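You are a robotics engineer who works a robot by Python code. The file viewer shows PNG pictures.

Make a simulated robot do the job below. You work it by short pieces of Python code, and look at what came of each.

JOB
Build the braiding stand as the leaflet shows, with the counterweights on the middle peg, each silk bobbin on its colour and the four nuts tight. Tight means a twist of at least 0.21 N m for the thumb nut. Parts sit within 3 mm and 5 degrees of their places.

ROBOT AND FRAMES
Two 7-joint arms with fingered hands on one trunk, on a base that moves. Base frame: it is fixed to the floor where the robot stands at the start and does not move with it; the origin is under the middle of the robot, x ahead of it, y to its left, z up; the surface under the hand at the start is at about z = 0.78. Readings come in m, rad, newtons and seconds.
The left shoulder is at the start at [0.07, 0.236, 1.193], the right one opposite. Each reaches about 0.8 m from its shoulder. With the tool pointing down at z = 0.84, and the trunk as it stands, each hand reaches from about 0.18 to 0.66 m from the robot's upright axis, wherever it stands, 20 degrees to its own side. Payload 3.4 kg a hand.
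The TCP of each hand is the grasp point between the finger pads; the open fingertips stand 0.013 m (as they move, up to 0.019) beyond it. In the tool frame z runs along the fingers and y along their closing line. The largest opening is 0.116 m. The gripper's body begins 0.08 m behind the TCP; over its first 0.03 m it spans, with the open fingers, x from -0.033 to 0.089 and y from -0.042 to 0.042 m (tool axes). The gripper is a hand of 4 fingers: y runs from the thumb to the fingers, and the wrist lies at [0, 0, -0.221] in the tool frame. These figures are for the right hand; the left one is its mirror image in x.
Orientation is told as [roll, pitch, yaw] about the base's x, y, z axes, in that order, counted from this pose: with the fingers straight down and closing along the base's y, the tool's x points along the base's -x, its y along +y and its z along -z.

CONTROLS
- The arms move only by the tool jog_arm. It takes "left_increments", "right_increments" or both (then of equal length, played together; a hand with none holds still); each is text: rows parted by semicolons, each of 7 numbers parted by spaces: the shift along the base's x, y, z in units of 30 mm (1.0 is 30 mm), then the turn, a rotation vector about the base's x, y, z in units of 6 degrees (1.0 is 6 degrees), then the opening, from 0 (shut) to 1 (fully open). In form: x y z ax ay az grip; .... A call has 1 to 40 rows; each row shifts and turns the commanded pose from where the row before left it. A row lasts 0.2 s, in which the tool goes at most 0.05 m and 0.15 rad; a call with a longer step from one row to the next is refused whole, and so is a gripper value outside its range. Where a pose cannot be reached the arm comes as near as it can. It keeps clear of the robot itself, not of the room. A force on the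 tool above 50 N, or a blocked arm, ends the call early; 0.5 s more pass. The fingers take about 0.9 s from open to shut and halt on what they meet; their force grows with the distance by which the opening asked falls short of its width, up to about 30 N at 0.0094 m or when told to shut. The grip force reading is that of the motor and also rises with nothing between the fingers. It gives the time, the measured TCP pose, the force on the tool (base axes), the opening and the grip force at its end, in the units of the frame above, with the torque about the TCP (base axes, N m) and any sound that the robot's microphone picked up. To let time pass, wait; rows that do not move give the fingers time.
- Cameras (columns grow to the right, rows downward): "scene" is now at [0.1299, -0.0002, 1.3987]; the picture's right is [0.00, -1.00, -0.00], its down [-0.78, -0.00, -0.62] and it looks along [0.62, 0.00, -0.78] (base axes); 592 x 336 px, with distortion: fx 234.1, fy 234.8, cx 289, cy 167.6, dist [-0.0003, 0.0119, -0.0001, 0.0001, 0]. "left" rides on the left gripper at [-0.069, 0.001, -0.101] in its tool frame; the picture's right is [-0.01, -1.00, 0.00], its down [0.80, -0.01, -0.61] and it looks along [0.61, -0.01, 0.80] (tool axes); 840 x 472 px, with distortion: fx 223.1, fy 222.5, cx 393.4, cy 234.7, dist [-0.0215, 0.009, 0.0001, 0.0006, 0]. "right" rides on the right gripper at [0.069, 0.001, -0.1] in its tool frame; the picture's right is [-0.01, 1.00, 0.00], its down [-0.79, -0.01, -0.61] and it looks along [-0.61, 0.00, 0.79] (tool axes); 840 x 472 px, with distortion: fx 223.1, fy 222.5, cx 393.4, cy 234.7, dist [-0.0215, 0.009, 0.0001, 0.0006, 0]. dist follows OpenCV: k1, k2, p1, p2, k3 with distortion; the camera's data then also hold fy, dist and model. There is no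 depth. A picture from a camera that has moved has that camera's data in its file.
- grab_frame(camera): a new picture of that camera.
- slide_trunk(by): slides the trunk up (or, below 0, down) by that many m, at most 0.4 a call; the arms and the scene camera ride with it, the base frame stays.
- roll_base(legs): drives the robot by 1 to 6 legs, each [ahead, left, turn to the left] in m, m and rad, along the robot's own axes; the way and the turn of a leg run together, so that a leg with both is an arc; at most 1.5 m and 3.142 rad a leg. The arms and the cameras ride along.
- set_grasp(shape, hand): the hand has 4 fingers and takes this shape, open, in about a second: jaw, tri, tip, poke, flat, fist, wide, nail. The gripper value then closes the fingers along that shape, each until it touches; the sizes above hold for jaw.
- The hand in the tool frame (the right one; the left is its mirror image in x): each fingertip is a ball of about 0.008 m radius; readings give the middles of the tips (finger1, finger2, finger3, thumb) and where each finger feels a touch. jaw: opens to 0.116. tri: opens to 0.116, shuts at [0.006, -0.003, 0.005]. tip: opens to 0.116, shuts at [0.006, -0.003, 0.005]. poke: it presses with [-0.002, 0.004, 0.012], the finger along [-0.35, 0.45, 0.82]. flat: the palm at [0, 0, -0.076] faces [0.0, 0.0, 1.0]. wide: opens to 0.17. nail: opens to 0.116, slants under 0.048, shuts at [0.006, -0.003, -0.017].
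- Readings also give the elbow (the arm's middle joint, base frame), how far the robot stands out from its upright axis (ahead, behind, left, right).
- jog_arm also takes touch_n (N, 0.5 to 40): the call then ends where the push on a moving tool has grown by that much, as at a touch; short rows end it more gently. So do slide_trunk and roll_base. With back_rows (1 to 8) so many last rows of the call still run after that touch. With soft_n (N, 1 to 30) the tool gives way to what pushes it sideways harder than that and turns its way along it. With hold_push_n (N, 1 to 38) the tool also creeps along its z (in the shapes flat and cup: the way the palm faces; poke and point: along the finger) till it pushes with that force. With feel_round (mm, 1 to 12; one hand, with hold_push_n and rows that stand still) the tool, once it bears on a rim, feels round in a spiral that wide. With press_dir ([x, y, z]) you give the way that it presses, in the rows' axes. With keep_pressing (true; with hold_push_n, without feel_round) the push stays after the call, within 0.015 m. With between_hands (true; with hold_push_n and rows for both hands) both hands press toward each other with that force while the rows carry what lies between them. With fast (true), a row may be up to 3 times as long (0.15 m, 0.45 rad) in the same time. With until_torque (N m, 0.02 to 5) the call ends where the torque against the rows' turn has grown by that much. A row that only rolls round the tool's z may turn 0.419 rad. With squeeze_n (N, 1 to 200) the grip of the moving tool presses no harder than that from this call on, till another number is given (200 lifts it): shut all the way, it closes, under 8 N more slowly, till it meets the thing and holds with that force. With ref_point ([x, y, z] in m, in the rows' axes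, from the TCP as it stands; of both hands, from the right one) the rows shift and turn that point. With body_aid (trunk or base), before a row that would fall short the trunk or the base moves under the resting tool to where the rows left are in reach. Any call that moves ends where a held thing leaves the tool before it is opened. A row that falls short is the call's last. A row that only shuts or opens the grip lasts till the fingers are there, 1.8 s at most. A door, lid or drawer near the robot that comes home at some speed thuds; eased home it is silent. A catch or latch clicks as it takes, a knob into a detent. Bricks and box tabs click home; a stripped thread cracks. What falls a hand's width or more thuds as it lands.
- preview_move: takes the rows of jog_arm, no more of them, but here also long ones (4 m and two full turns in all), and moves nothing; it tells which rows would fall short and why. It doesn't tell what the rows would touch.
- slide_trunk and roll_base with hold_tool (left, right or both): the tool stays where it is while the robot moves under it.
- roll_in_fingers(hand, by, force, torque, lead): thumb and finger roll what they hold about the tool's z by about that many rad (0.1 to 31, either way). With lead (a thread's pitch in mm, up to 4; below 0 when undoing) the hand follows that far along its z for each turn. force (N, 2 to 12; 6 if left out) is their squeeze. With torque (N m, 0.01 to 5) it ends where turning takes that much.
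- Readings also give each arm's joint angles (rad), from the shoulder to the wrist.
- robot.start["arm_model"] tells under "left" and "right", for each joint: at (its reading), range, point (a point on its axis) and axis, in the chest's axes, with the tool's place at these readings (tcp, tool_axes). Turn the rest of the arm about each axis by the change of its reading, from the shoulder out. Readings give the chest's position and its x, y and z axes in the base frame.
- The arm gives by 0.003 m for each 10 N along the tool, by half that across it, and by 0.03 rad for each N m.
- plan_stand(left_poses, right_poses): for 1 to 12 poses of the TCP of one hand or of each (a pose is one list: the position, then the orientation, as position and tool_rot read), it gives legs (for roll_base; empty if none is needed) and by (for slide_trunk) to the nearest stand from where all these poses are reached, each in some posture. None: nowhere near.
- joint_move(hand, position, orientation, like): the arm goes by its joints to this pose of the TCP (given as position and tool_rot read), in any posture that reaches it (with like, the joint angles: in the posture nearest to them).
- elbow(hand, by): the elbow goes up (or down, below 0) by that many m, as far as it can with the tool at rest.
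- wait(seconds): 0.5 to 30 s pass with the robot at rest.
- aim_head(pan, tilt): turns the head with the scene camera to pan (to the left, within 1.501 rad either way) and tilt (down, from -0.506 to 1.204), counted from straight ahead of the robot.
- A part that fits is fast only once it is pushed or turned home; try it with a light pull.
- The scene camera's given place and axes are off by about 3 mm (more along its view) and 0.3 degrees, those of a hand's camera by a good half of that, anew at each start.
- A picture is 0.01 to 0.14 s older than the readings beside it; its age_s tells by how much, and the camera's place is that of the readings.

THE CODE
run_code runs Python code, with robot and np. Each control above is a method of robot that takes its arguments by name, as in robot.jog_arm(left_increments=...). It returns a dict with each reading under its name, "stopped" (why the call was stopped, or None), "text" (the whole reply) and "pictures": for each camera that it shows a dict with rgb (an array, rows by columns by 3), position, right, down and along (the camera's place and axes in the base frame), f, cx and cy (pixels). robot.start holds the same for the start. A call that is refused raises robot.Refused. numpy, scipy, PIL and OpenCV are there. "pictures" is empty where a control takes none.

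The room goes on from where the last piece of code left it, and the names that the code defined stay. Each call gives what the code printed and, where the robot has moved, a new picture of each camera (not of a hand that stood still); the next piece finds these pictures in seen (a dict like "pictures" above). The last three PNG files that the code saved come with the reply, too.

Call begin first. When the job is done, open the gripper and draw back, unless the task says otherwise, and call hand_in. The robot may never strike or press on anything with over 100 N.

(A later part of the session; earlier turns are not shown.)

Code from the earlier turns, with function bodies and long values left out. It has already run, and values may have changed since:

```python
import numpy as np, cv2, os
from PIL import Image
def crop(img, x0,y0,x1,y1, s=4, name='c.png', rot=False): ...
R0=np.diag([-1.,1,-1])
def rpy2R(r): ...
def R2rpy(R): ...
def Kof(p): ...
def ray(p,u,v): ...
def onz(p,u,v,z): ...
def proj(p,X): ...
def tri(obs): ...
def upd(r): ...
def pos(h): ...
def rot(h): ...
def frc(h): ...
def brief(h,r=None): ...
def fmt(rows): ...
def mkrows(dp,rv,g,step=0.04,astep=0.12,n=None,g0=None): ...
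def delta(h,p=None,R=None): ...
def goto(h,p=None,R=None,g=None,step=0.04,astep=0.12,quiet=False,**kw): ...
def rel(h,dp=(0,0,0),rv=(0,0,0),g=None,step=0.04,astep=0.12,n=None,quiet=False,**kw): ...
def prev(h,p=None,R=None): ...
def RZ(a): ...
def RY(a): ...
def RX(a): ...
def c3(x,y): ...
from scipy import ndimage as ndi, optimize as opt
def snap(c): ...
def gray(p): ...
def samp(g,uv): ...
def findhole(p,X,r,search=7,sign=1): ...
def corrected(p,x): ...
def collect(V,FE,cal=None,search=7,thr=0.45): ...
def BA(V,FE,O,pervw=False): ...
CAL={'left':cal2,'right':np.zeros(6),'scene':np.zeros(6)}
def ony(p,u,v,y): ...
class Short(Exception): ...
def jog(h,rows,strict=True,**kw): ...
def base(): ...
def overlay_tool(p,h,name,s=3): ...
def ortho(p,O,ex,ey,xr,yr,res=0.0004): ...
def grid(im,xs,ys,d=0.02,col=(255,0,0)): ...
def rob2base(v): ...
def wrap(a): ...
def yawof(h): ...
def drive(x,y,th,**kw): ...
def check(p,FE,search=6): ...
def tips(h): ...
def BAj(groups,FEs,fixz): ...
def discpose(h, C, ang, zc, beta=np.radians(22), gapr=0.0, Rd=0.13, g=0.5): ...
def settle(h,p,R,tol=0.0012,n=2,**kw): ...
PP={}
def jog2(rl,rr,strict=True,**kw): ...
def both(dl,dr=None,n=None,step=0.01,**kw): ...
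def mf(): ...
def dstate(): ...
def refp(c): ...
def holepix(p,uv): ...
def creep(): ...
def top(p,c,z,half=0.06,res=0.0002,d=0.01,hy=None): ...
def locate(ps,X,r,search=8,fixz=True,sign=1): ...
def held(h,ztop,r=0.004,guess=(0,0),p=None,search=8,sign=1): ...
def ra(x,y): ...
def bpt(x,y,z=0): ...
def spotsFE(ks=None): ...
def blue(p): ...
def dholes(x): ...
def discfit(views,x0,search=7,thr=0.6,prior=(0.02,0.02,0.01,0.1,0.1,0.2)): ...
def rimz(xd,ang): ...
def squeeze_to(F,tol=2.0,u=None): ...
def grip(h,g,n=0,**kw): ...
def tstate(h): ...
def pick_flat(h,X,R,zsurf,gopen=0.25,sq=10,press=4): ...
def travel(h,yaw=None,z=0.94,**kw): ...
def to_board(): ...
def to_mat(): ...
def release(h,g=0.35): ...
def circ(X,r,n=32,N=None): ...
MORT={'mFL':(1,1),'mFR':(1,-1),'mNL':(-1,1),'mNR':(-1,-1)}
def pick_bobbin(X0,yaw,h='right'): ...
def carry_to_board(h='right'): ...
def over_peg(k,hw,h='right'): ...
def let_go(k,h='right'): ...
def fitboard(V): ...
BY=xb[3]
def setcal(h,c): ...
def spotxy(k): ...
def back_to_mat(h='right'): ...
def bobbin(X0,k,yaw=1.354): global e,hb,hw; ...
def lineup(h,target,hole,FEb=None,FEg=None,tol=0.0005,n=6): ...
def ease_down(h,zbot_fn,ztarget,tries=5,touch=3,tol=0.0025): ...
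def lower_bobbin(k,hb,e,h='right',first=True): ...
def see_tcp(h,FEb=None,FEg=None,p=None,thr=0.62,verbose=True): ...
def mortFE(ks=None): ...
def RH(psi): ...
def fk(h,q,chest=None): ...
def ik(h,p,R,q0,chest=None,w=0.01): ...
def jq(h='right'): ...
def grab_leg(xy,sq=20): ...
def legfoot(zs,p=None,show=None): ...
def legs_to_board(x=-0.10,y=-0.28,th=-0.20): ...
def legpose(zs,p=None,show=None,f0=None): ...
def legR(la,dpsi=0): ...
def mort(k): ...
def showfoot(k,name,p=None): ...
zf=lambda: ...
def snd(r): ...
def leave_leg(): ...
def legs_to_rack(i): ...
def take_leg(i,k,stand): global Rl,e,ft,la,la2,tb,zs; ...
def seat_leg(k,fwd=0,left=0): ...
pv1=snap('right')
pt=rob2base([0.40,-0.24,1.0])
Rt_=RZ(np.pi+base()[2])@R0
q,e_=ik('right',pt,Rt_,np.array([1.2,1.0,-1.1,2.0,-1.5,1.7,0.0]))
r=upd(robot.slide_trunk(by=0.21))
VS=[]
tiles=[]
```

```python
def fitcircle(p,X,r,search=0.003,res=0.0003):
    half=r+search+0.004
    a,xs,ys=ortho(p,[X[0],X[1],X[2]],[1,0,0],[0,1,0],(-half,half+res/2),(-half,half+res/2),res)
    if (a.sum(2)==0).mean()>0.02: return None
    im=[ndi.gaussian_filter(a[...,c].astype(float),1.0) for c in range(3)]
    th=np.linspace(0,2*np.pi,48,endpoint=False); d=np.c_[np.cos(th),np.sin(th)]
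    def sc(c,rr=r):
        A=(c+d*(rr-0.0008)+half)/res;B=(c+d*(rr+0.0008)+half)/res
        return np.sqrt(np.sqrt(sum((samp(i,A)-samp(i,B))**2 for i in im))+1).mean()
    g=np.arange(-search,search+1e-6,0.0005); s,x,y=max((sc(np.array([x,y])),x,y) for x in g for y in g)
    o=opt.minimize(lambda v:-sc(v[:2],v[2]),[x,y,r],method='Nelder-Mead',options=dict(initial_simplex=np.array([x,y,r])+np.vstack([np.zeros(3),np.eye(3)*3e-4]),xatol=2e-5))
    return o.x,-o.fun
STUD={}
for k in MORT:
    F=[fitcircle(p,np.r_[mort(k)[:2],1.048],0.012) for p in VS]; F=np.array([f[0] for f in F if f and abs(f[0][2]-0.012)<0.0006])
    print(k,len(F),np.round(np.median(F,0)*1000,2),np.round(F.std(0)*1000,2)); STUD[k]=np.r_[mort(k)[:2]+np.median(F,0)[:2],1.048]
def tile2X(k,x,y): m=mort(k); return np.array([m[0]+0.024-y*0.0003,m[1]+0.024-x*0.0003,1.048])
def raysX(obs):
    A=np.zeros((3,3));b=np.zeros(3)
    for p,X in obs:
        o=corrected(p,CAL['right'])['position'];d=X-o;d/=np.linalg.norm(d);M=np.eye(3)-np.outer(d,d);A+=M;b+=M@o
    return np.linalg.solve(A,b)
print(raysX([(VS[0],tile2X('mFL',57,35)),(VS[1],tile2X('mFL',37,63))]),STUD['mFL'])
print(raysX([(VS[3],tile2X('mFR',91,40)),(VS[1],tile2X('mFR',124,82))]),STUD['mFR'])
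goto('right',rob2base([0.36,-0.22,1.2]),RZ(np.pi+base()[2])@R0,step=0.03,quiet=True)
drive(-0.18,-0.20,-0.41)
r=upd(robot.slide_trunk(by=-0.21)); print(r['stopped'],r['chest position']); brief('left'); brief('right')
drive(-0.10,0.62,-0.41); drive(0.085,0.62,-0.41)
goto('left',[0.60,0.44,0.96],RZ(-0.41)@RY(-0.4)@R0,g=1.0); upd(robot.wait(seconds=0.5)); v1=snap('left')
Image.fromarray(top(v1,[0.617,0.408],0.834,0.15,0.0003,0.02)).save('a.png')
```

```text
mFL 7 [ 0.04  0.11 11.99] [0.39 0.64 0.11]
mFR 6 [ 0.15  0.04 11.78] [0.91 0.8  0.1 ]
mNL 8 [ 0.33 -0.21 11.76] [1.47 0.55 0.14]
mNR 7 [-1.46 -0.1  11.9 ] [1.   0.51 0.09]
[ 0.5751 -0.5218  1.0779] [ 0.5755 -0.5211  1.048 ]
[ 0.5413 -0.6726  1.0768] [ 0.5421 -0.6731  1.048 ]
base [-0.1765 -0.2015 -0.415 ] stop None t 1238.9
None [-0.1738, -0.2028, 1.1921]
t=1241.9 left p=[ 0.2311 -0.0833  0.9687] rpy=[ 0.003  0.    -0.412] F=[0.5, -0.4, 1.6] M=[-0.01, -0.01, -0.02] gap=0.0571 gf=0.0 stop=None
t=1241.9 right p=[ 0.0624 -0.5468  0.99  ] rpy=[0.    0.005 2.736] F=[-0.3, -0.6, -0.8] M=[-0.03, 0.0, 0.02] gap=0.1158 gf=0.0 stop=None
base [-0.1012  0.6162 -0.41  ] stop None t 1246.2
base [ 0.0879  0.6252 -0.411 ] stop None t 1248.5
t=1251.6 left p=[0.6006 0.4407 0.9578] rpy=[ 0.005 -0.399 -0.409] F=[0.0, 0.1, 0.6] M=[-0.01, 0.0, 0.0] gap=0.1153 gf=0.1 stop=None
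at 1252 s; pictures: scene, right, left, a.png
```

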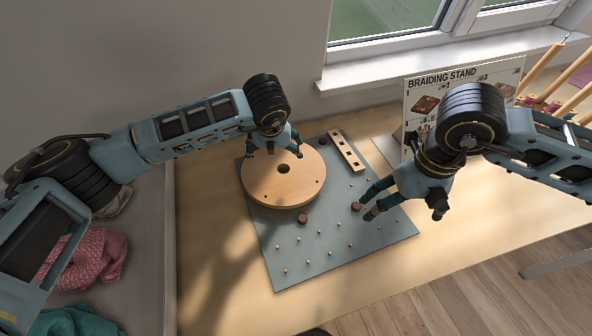

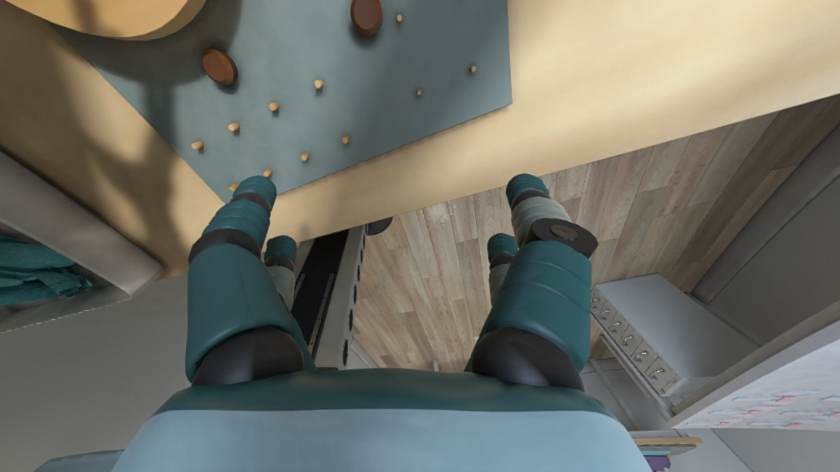

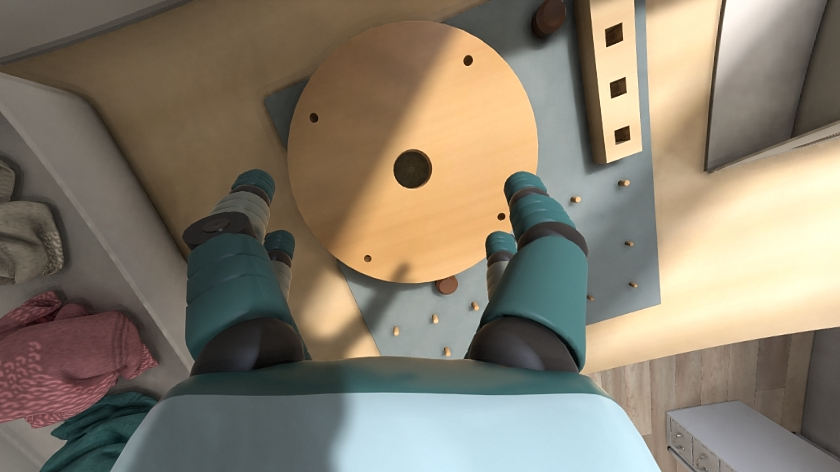

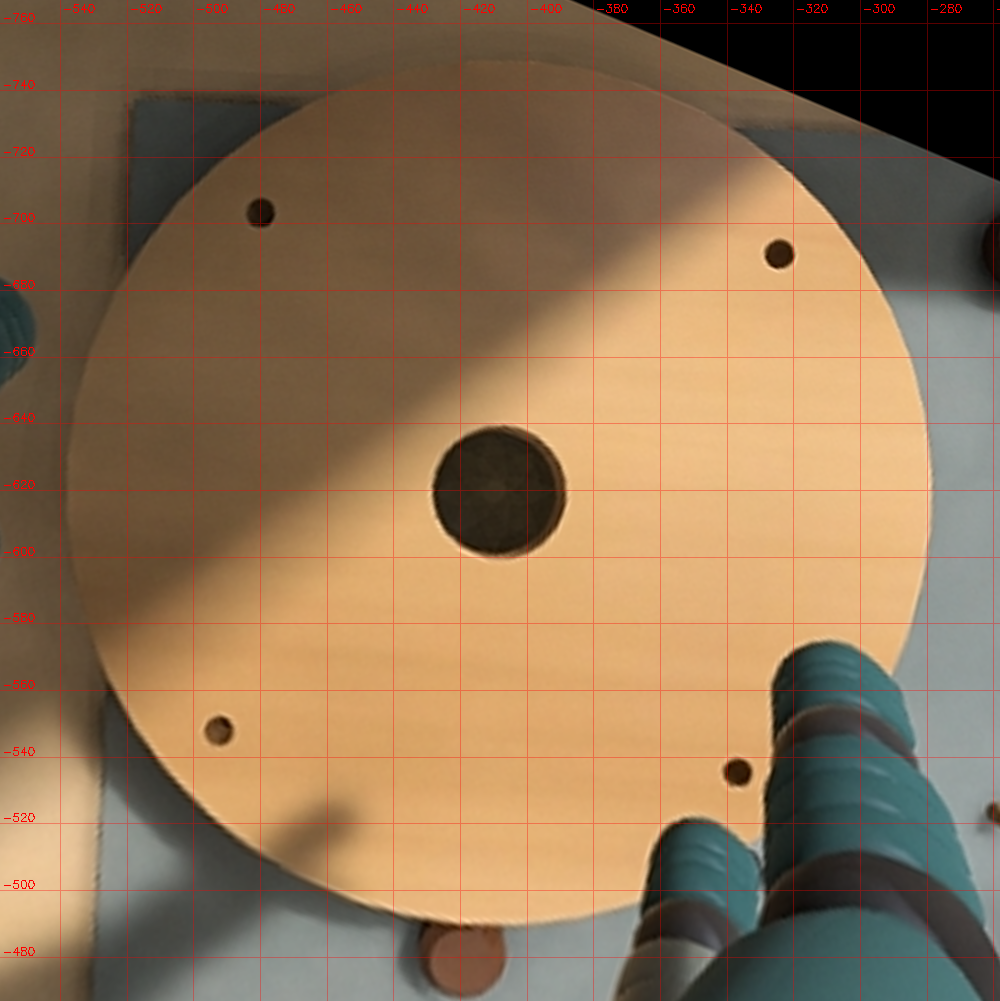

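```python
goto('left',[0.62,0.45,0.95],RZ(-0.52)@R0,g=1.0,quiet=True); upd(robot.wait(seconds=0.5)); v2=snap('left')
xd=discfit([v1,v2],[0.6195,0.408,0.834,0,0,-0.08],prior=(0.02,0.02,0.0005,0.002,0.002,0.2)); xd0=xd.copy()
angL=np.radians(60); uL=np.array([np.cos(angL),np.sin(angL),0])
for h,a_ in(('left',angL),('right',angL+np.pi)):
    p_,R_=discpose(h,xd,a_,0.8238,gapr=0.008); PP[h]=(p_,R_)
    goto(h,p_+[0,0,0.11],R_,g=0.5,quiet=True)
    goto(h,p_+[0,0,0.025],R_,step=0.02,quiet=True); settle(h,p_+[0,0,0.025],R_)
for h in PP:
    goto(h,*PP[h],step=0.004,touch_n=4,quiet=True); settle(h,*PP[h],tol=0.0008,n=3)
    t=tips(h); print(t[:2], np.linalg.norm(t[:2,:2]-xd[:2],axis=1)); jq(h)
both(-uL*0.008,uL*0.008,step=0.002)
squeeze_to(25); c=dstate()
```

```text
disc [ 0.6193  0.4084  0.8344 -0.0003 -0.0003 -0.0789] n 6 [0, 1, 2, 3, 0, 1] rms px 0.20681941900455003
t=1257.8 left p=[0.6757 0.5058 0.8684] rpy=[-0.389  0.001 -0.528] F=[0.1, 0.1, -0.1] M=[0.02, 0.03, 0.02] gap=0.0578 gf=0.1 stop=None
t=1263.4 right p=[0.5637 0.3101 0.8665] rpy=[-0.385 -0.001  2.623] F=[0.3, 0.9, 0.4] M=[0.03, -0.01, -0.03] gap=0.058 gf=0.1 stop=None
t=1268.2 left p=[0.6737 0.5045 0.8428] rpy=[-0.385  0.    -0.523] F=[0.1, 0.3, 0.2] M=[0.0, 0.0, 0.01] gap=0.0578 gf=0.2 stop=None
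[[0.7059 0.5234 0.8244]
 [0.6736 0.5417 0.8244]] [0.1439 0.1439]
  q [1.103, 0.391, -1.124, 0.923, -1.696, 1.381, -1.283] elbow [0.4955, 0.788, 1.083]
t=1271.8 right p=[0.5637 0.3121 0.8432] rpy=[-0.386  0.004  2.621] F=[-0.2, -1.5, 0.6] M=[-0.01, 0.05, -0.02] gap=0.058 gf=0.1 stop=None
[[0.5638 0.2749 0.8248]
 [0.5311 0.293  0.8245]] [0.1446 0.1453]
  q [1.084, 0.513, -1.243, 1.241, -1.71, 1.23, -0.845] elbow [0.2199, 0.1881, 1.0801]
  squeeze 0.3 Fz -0.2 -0.4
  squeeze 2.7 Fz -0.0 0.6
  squeeze 5.9 Fz 0.4 -0.2
  squeeze 10.7 Fz 0.5 -0.9
  squeeze 14.6 Fz 0.7 -0.6
  squeeze 18.3 Fz 0.0 -0.3
  squeeze 23.5 Fz -0.2 0.2
c [0.6188 0.4092 0.824 ] len 0.2656 ang 60.43 z [0.8246 0.8239] [0.8242 0.8233] FL [12.51 21.69 -0.37] FR [-12.49 -19.32   0.1 ] sum [ 0.02  2.37 -0.27]
  touch [[-0.0179, 0.0332, 0.0056], [0.0182, 0.0328, 0.006], None, None] [[0.0176, 0.0329, 0.0068], [-0.018, 0.0329, 0.0061], None, None]
at 1286 s; pictures: scene, right, left
```

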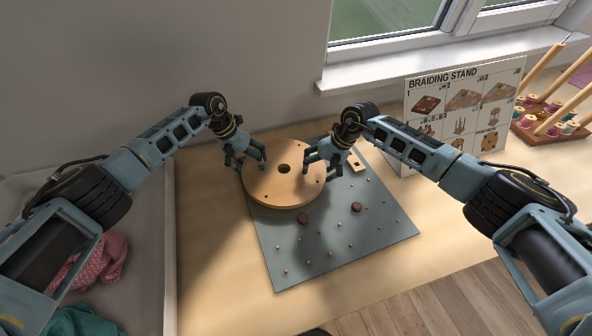

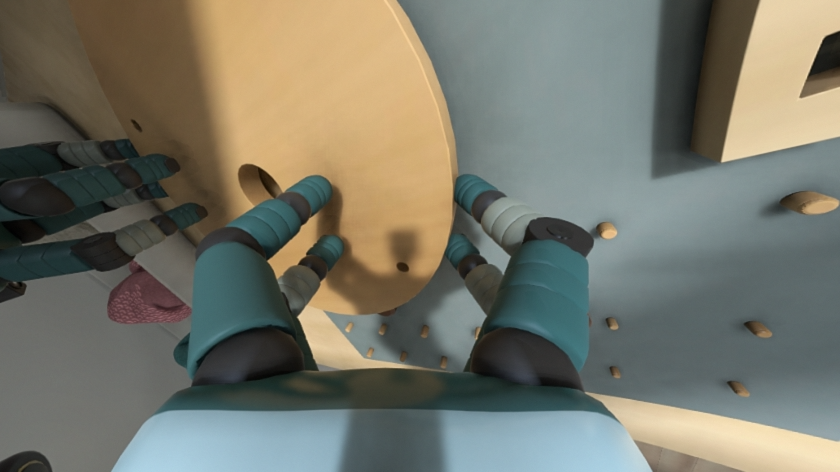

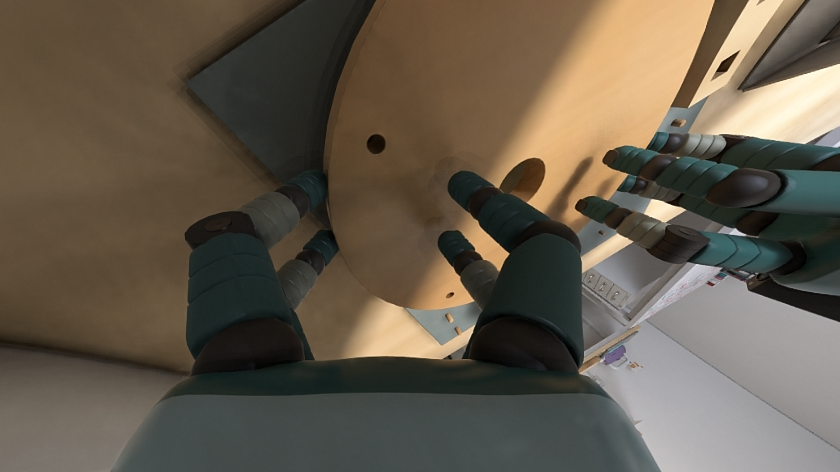

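```python
def handframe():
    tl=pos('left')+rot('left')@np.array([0,0.038,0.0045]); tr=pos('right')+rot('right')@np.array([0,0.038,0.0045])
    u=tl-tr; return (tl+tr)/2,np.arctan2(u[1],u[0])
c0,a0=handframe()
xd=discfit([snap('left'),snap('right')],xd0,search=5,thr=0.5); xd=xd0.copy() if False else xd
OFF=RZ(-a0)@(xd[:3]-c0); AOFF=xd[5]-a0; print(OFF,AOFF)
def heldfit():
    c,a=handframe(); pl_,pr_=snap('left'),snap('right')
    print('px',holepix(pl_,(376,144)),holepix(pr_,(403,267)))
    return discfit([pl_,pr_],np.r_[c+RZ(a)@OFF,0,0,a+AOFF],search=5,thr=0.5,prior=(0.005,0.005,0.003,0.03,0.03,0.03))
def guard(lo=20,hi=29):
    fl,fr=mf(); c,a=handframe(); uu=np.array([np.cos(a),np.sin(a),0]); f=(fl-fr)@uu/2
    print('  c',c,'ang',round(np.degrees(a),2),'squeeze',round(f,1),'sum',np.round(fl+fr,1),'Fz',fl[2],fr[2],'z',tips('left')[:2,2].mean().round(4),tips('right')[:2,2].mean().round(4))
    if f<8: raise Short('disc lost')
    if not lo<f<hi: squeeze_to(25)
    return c
heldfit()
both([0,0,0.015],step=0.003); guard(); heldfit()
both([0,0,0.030],step=0.004); guard(); heldfit()
back=-RZ(base()[2])[:,0]
both(back*0.04,step=0.004); guard(); heldfit();
```

```text
disc [ 0.6199  0.4064  0.8335 -0.0026 -0.0023 -0.0798] n 4 [0, 1, 0, 2] rms px 0.24166934912121907
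[-0.0025 -0.002   0.009 ] -1.1346307823057455
px [375.6526 142.689 ] [402.4209 266.5405]
disc [ 0.6199  0.4064  0.8335 -0.0026 -0.0023 -0.0797] n 4 [0, 1, 0, 2] rms px 0.23035715582480445
  c [0.6199 0.4082 0.8381] ang 60.42 squeeze 24.8 sum [ 0.   0.2 -5.8] Fz -3.05 -2.7 z 0.8382 0.8369
px [376.2061 143.0422] [402.354 266.097]
disc [ 0.6195  0.4062  0.8461 -0.0022  0.0051 -0.0714] n 4 [0, 1, 0, 2] rms px 0.37736174275811296
  c [0.6199 0.4084 0.8684] ang 60.42 squeeze 25.5 sum [-0.2  0.3 -5.9] Fz -3.27 -2.65 z 0.8675 0.8685
px [377.5937 143.6928] [401.0784 266.0585]
disc [ 0.6209  0.4081  0.8791 -0.0202  0.0074 -0.0785] n 4 [0, 1, 0, 2] rms px 1.7323117508559502
  c [0.5826 0.4244 0.8686] ang 60.26 squeeze 27.1 sum [-0.3 -0.4 -5.7] Fz -2.84 -2.85 z 0.8686 0.8679
px [377.8039 143.7175] [401.8237 266.0879]
disc [ 0.5829  0.4228  0.8772  0.0089  0.0054 -0.0717] n 4 [0, 1, 0, 2] rms px 0.6379360927011485
at 1294 s; pictures: scene, right, left
```

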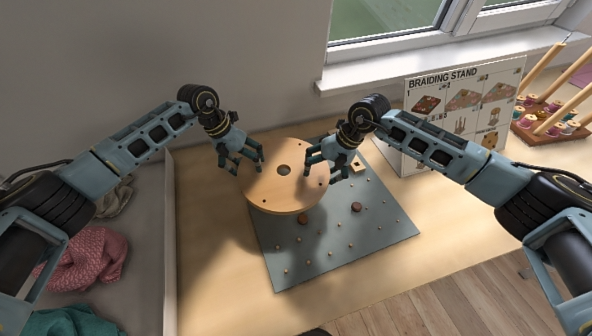

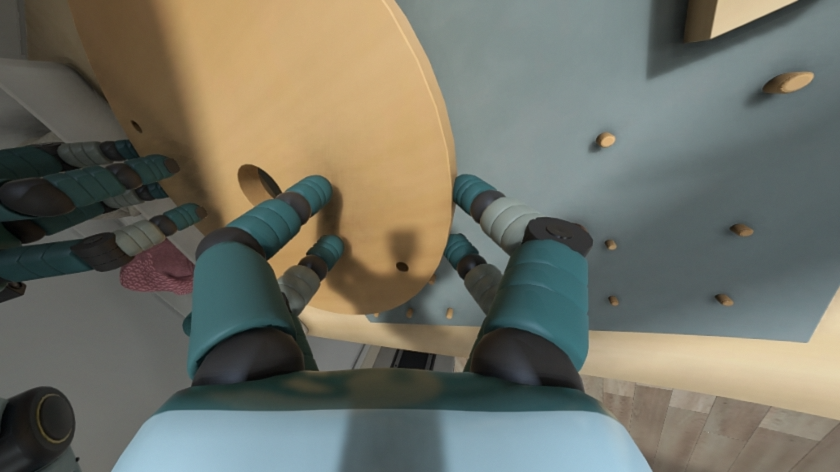

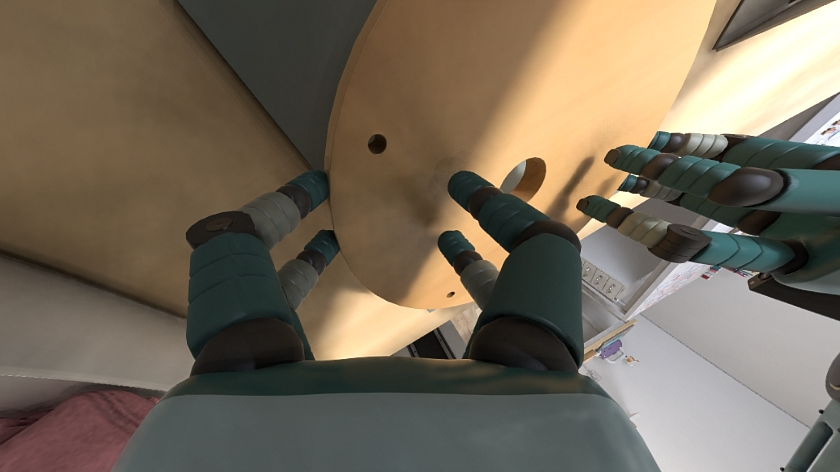

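```python
b=base(); drive(b[0]-0.10,b[1],b[2]); guard(); heldfit()
b=base(); drive(-0.205,b[1]-0.02,b[2]); guard(); heldfit()
drive(-0.205,0.30,-0.43); guard(); heldfit()
drive(-0.205,-0.02,-0.47); guard(); heldfit();
```

```text
base [-0.0138  0.622  -0.411 ] stop None t 1296.4
  c [0.4846 0.4223 0.8691] ang 60.52 squeeze 26.0 sum [-0.3 -0.2 -5.8] Fz -2.86 -2.96 z 0.869 0.8686
px [375.561  141.2843] [402.1656 266.0826]
disc [ 0.4861  0.4218  0.8783 -0.009  -0.0001 -0.0759] n 4 [0, 1, 0, 2] rms px 0.6072288429986847
base [-0.2012  0.6044 -0.416 ] stop None t 1299.2
  c [0.294  0.4016 0.8686] ang 60.44 squeeze 26.7 sum [ 0.2  0.2 -5.4] Fz -2.81 -2.64 z 0.8684 0.8685
px [377.0836 141.4508] [401.5908 265.8336]
disc [ 0.2944  0.4006  0.8778 -0.0022  0.0051 -0.079 ] n 4 [0, 1, 0, 2] rms px 0.7924928541754265
base [-0.209   0.2952 -0.419 ] stop None t 1301.9
  c [0.2837 0.0881 0.8687] ang 59.51 squeeze 26.8 sum [ 0.2 -0.2 -6. ] Fz -3.0 -3.04 z 0.8693 0.8676
px [377.6167 140.525 ] [400.3632 265.2931]
disc [ 0.2845  0.0866  0.8783 -0.001   0.0089 -0.0892] n 4 [0, 1, 0, 2] rms px 0.9102096311383266
base [-0.2136 -0.0162 -0.49  ] stop None t 1305.0
  c [ 0.2696 -0.2536  0.8675] ang 55.82 squeeze 27.0 sum [ 0.3  0.  -5.3] Fz -2.32 -2.94 z 0.8674 0.8672
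px [377.2986 140.6636] [399.0209 264.6313]
disc [ 0.2705 -0.2553  0.8778 -0.0021  0.0067 -0.1525] n 4 [0, 1, 0, 2] rms px 1.0110012712376888
at 1306 s; pictures: scene, right, left
```

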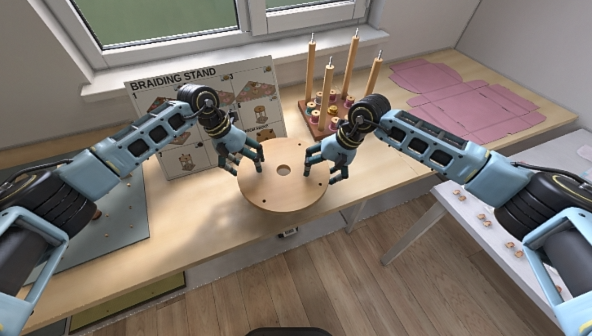

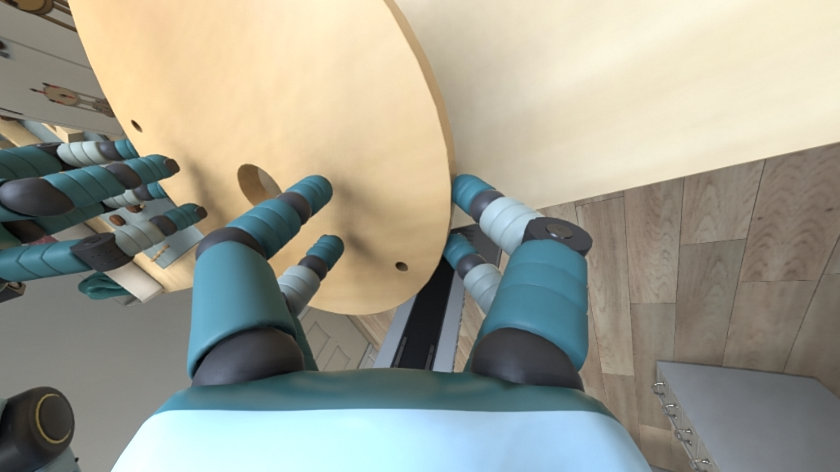

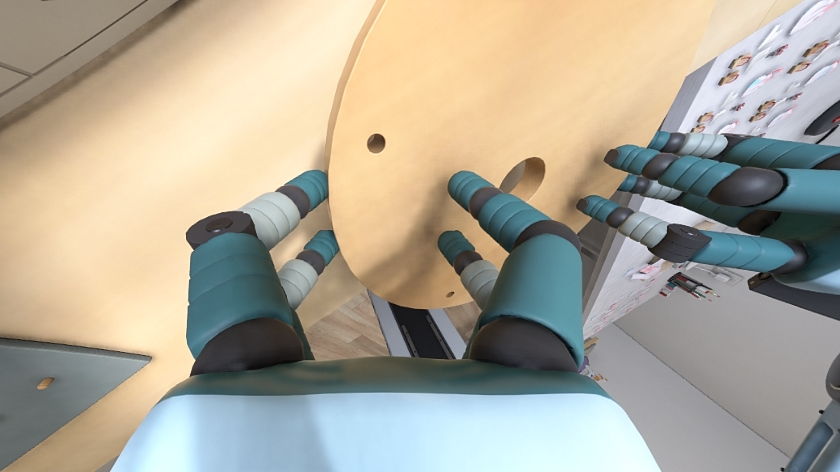

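```python
r=upd(robot.slide_trunk(by=0.10)); print(r['stopped']); guard()
r=upd(robot.slide_trunk(by=0.125)); print(r['stopped'],r['trunk travel left (down, up)']); guard()
both([0,0,0.018],step=0.003); c=guard(); xd=heldfit()
if xd[2]-0.018<1.095: raise Short('low')
def base_for(xd,target,yaw):
    b=base(); relp=RZ(-b[2])@np.r_[xd[:2]-b[:2],0]; th=b[2]+wrap(yaw-xd[5]); return np.r_[(np.r_[target[:2],0]-RZ(th)@relp)[:2],th]
SC=np.mean(list(STUD.values()),0)
tb_=base_for(xd,SC,BY); print(tb_)
drive(tb_[0]-0.08,tb_[1]+0.06,tb_[2]); guard(); xd=heldfit()
tb_=base_for(xd,SC,BY); drive(*tb_); guard(); xd=heldfit(); print(SC,BY)
```

```text
None
  c [ 0.269  -0.2535  0.9676] ang 56.16 squeeze 27.1 sum [-0.1 -0.6 -6.2] Fz -2.88 -3.35 z 0.9671 0.9676
None [-0.923, 0.017]
  c [ 0.2702 -0.2542  1.0934] ang 56.4 squeeze 27.2 sum [ 0.  -0.5 -6.1] Fz -2.81 -3.28 z 1.0938 1.0928
  c [ 0.2696 -0.2541  1.112 ] ang 56.24 squeeze 26.9 sum [-0.2 -0.  -5.4] Fz -2.59 -2.85 z 1.112 1.1117
px [376.7328 140.5834] [399.5031 264.3854]
disc [ 0.2696 -0.2553  1.1202  0.009  -0.0013 -0.1533] n 4 [0, 1, 0, 2] rms px 0.7877939922422766
[ 0.0155 -0.311  -0.5539]
base [-0.0578 -0.2501 -0.553 ] stop None t 1315.2
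  c [ 0.4042 -0.5178  1.1131] ang 52.26 squeeze 27.3 sum [-0.2  0.2 -5.6] Fz -2.74 -2.88 z 1.1138 1.1124
px [375.064 142.216] [399.7899 265.0895]
disc [ 0.4052 -0.5196  1.1204  0.0104  0.0093 -0.2207] n 4 [0, 1, 0, 2] rms px 0.6086260369568369
base [ 0.017  -0.3151 -0.549 ] stop None t 1318.0
  c [ 0.4808 -0.5795  1.112 ] ang 52.43 squeeze 27.3 sum [-0.   0.1 -6.1] Fz -3.01 -3.06 z 1.1119 1.1116
px [374.7333 142.8418] [399.6719 264.8762]
disc [ 0.4812 -0.5792  1.1211  0.0058  0.0019 -0.2185] n 4 [0, 1, 0, 2] rms px 0.7712544345761998
[ 0.4825 -0.5804  1.048 ] -0.2172433653104734
at 1319 s; pictures: scene, right, left
```

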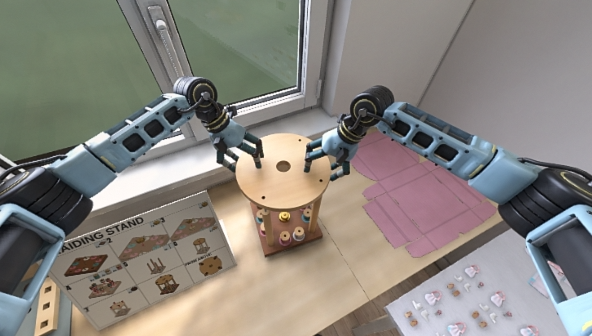

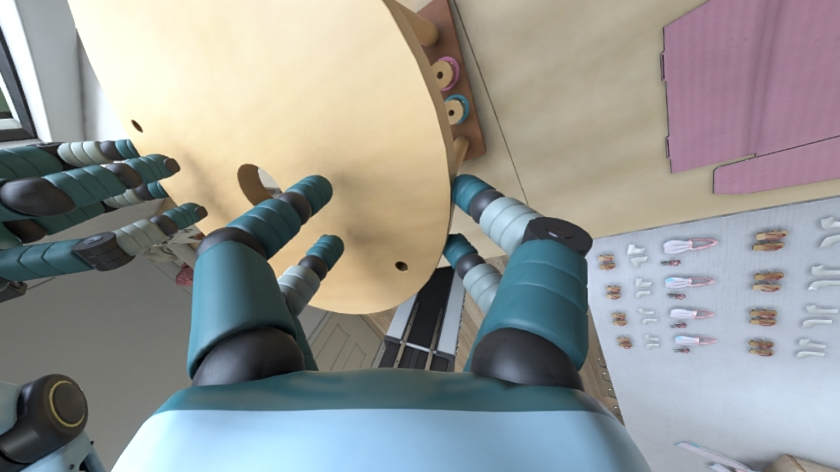

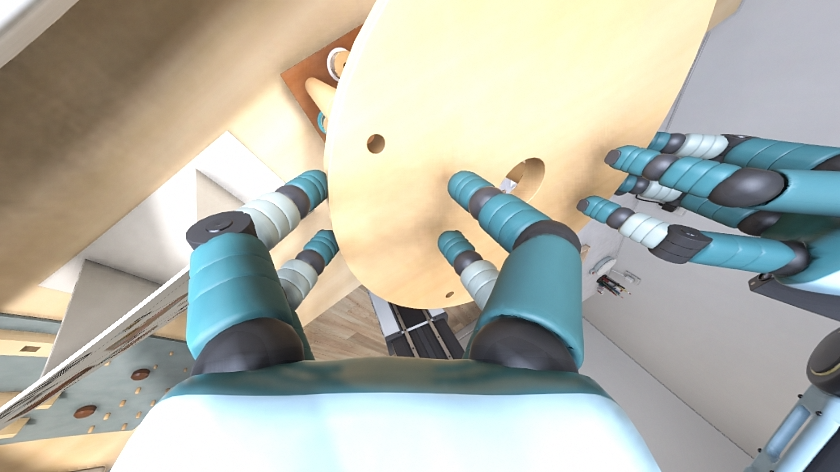

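```python
import inspect
guard()
print(OFF,AOFF,STUD,SC,BY)
xs_=[heldfit() for i in range(3)]
pl,pr,ps=snap('left'),snap('right'),snap('scene')
Image.fromarray(pl['rgb']).resize((1680,944),Image.BICUBIC).save('l.png')
Image.fromarray(pr['rgb']).resize((1680,944),Image.BICUBIC).save('r.png')
Image.fromarray(ps['rgb']).resize((1184,672),Image.BICUBIC).save('s.png')
```

```text
c [ 0.4812 -0.5799  1.1117] ang 52.4 squeeze 27.2 sum [ 0.   0.  -5.9] Fz -3.0 -2.91 z 1.1116 1.1113
[-0.0025 -0.002   0.009 ] -1.1346307823057455 {'mFL': array([ 0.5755, -0.5211,  1.048 ]), 'mFR': array([ 0.5421, -0.6731,  1.048 ]), 'mNL': array([ 0.4238, -0.4879,  1.048 ]), 'mNR': array([ 0.3885, -0.6397,  1.048 ])} [ 0.4825 -0.5804  1.048 ] -0.2172433653104734
px [374.3201 142.2728] [399.6111 265.0065]
disc [ 0.4816 -0.5794  1.1194  0.0229  0.0069 -0.2201] n 4 [0, 1, 0, 2] rms px 0.9733503928370799
px [374.328  142.2726] [399.6128 265.0271]
disc [ 0.4816 -0.5794  1.1194  0.0228  0.0069 -0.2201] n 4 [0, 1, 0, 2] rms px 0.9762222204658132
px [374.3289 142.2836] [399.6089 265.0122]
disc [ 0.4815 -0.5794  1.1194  0.0229  0.0067 -0.2204] n 4 [0, 1, 0, 2] rms px 0.9776655615093972
at 1319 s; pictures: scene, l.png, r.png, s.png
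```

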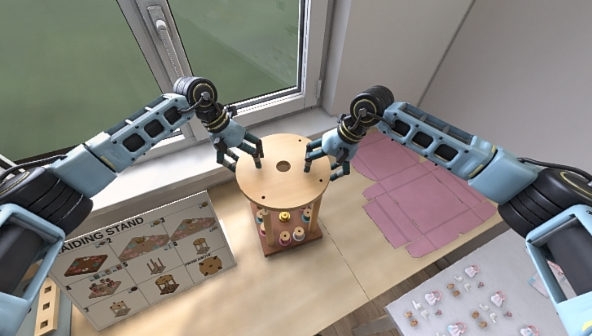

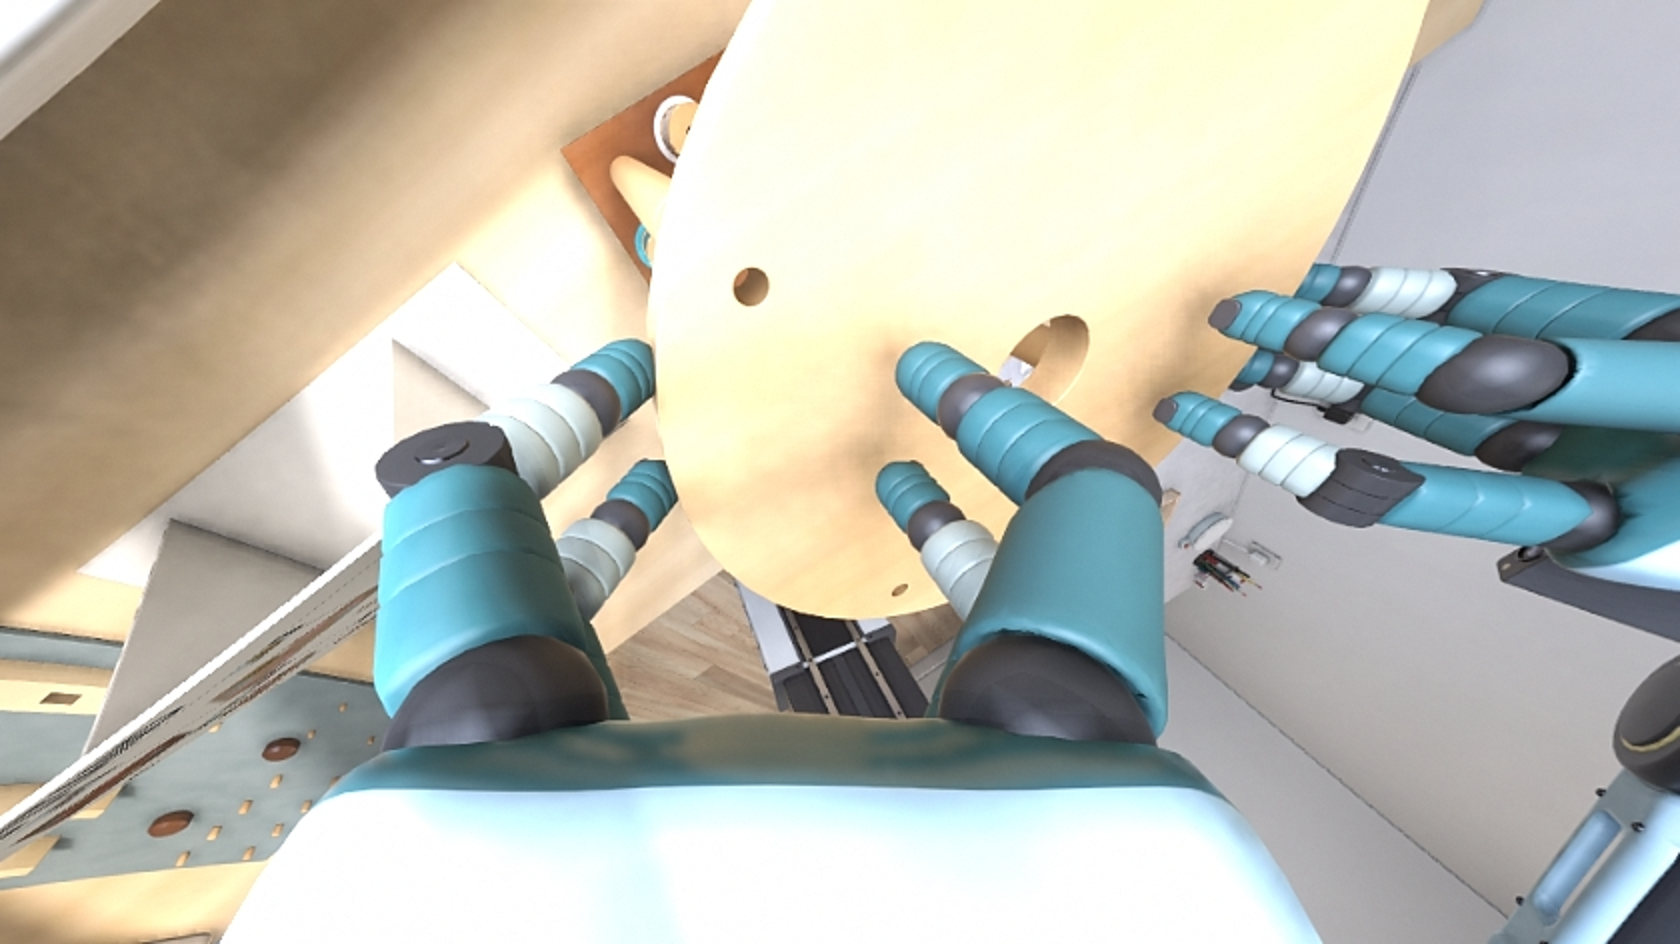

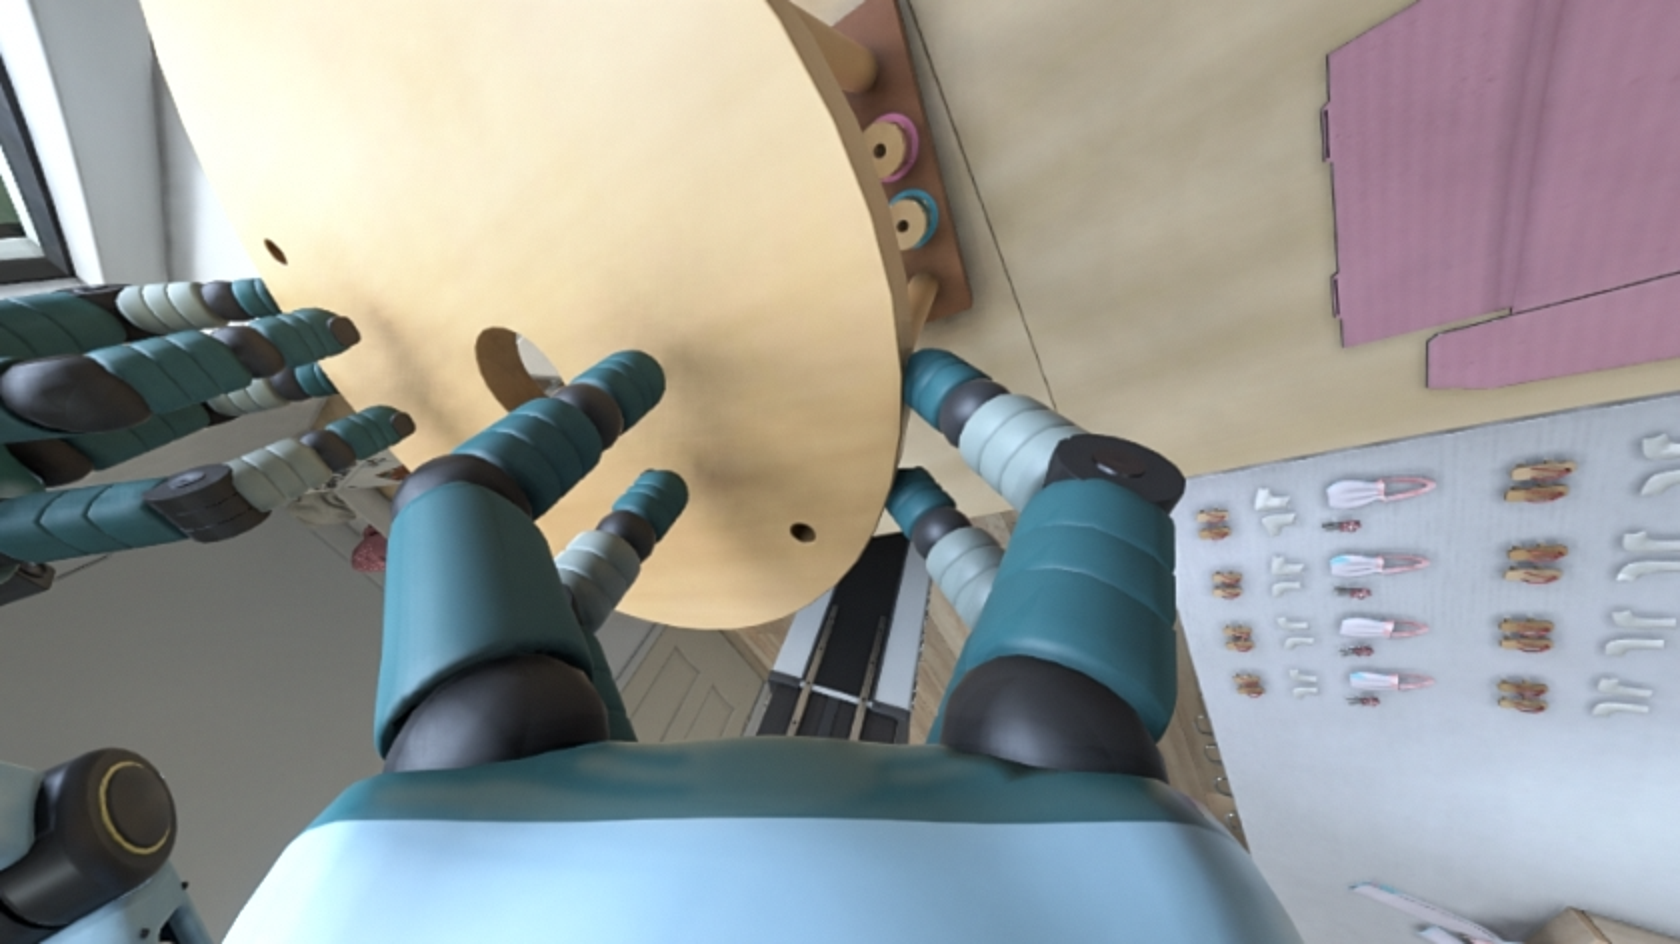

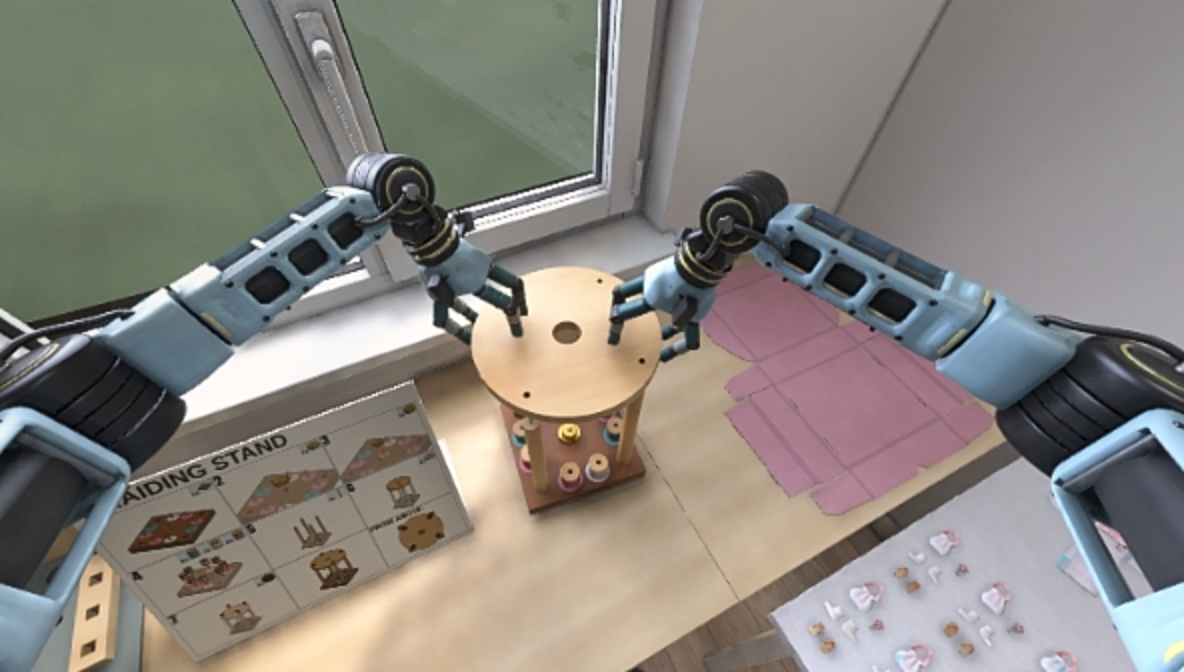

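```python
both(np.array([0.0005,-0.0005,-0.018]),step=0.003)
guard()
x=heldfit()
pl,pr,ps=snap('left'),snap('right'),snap('scene')
crop(pl['rgb'],300,20,460,180,6,'l.png'); crop(pr['rgb'],340,200,480,320,6,'r.png'); crop(ps['rgb'],220,120,350,270,7,'s.png')
```

```text
c [ 0.483  -0.5798  1.0943] ang 52.72 squeeze 27.6 sum [ 0.1 -0.1 -5.6] Fz -2.69 -2.88 z 1.0943 1.0938
px [375.2637 142.1224] [399.8278 265.0757]
disc [ 0.4819 -0.5813  1.1025 -0.0002  0.01   -0.2141] n 4 [0, 1, 0, 2] rms px 1.1395113754619852
at 1322 s; pictures: scene, right, left, l.png, r.png, s.png
```

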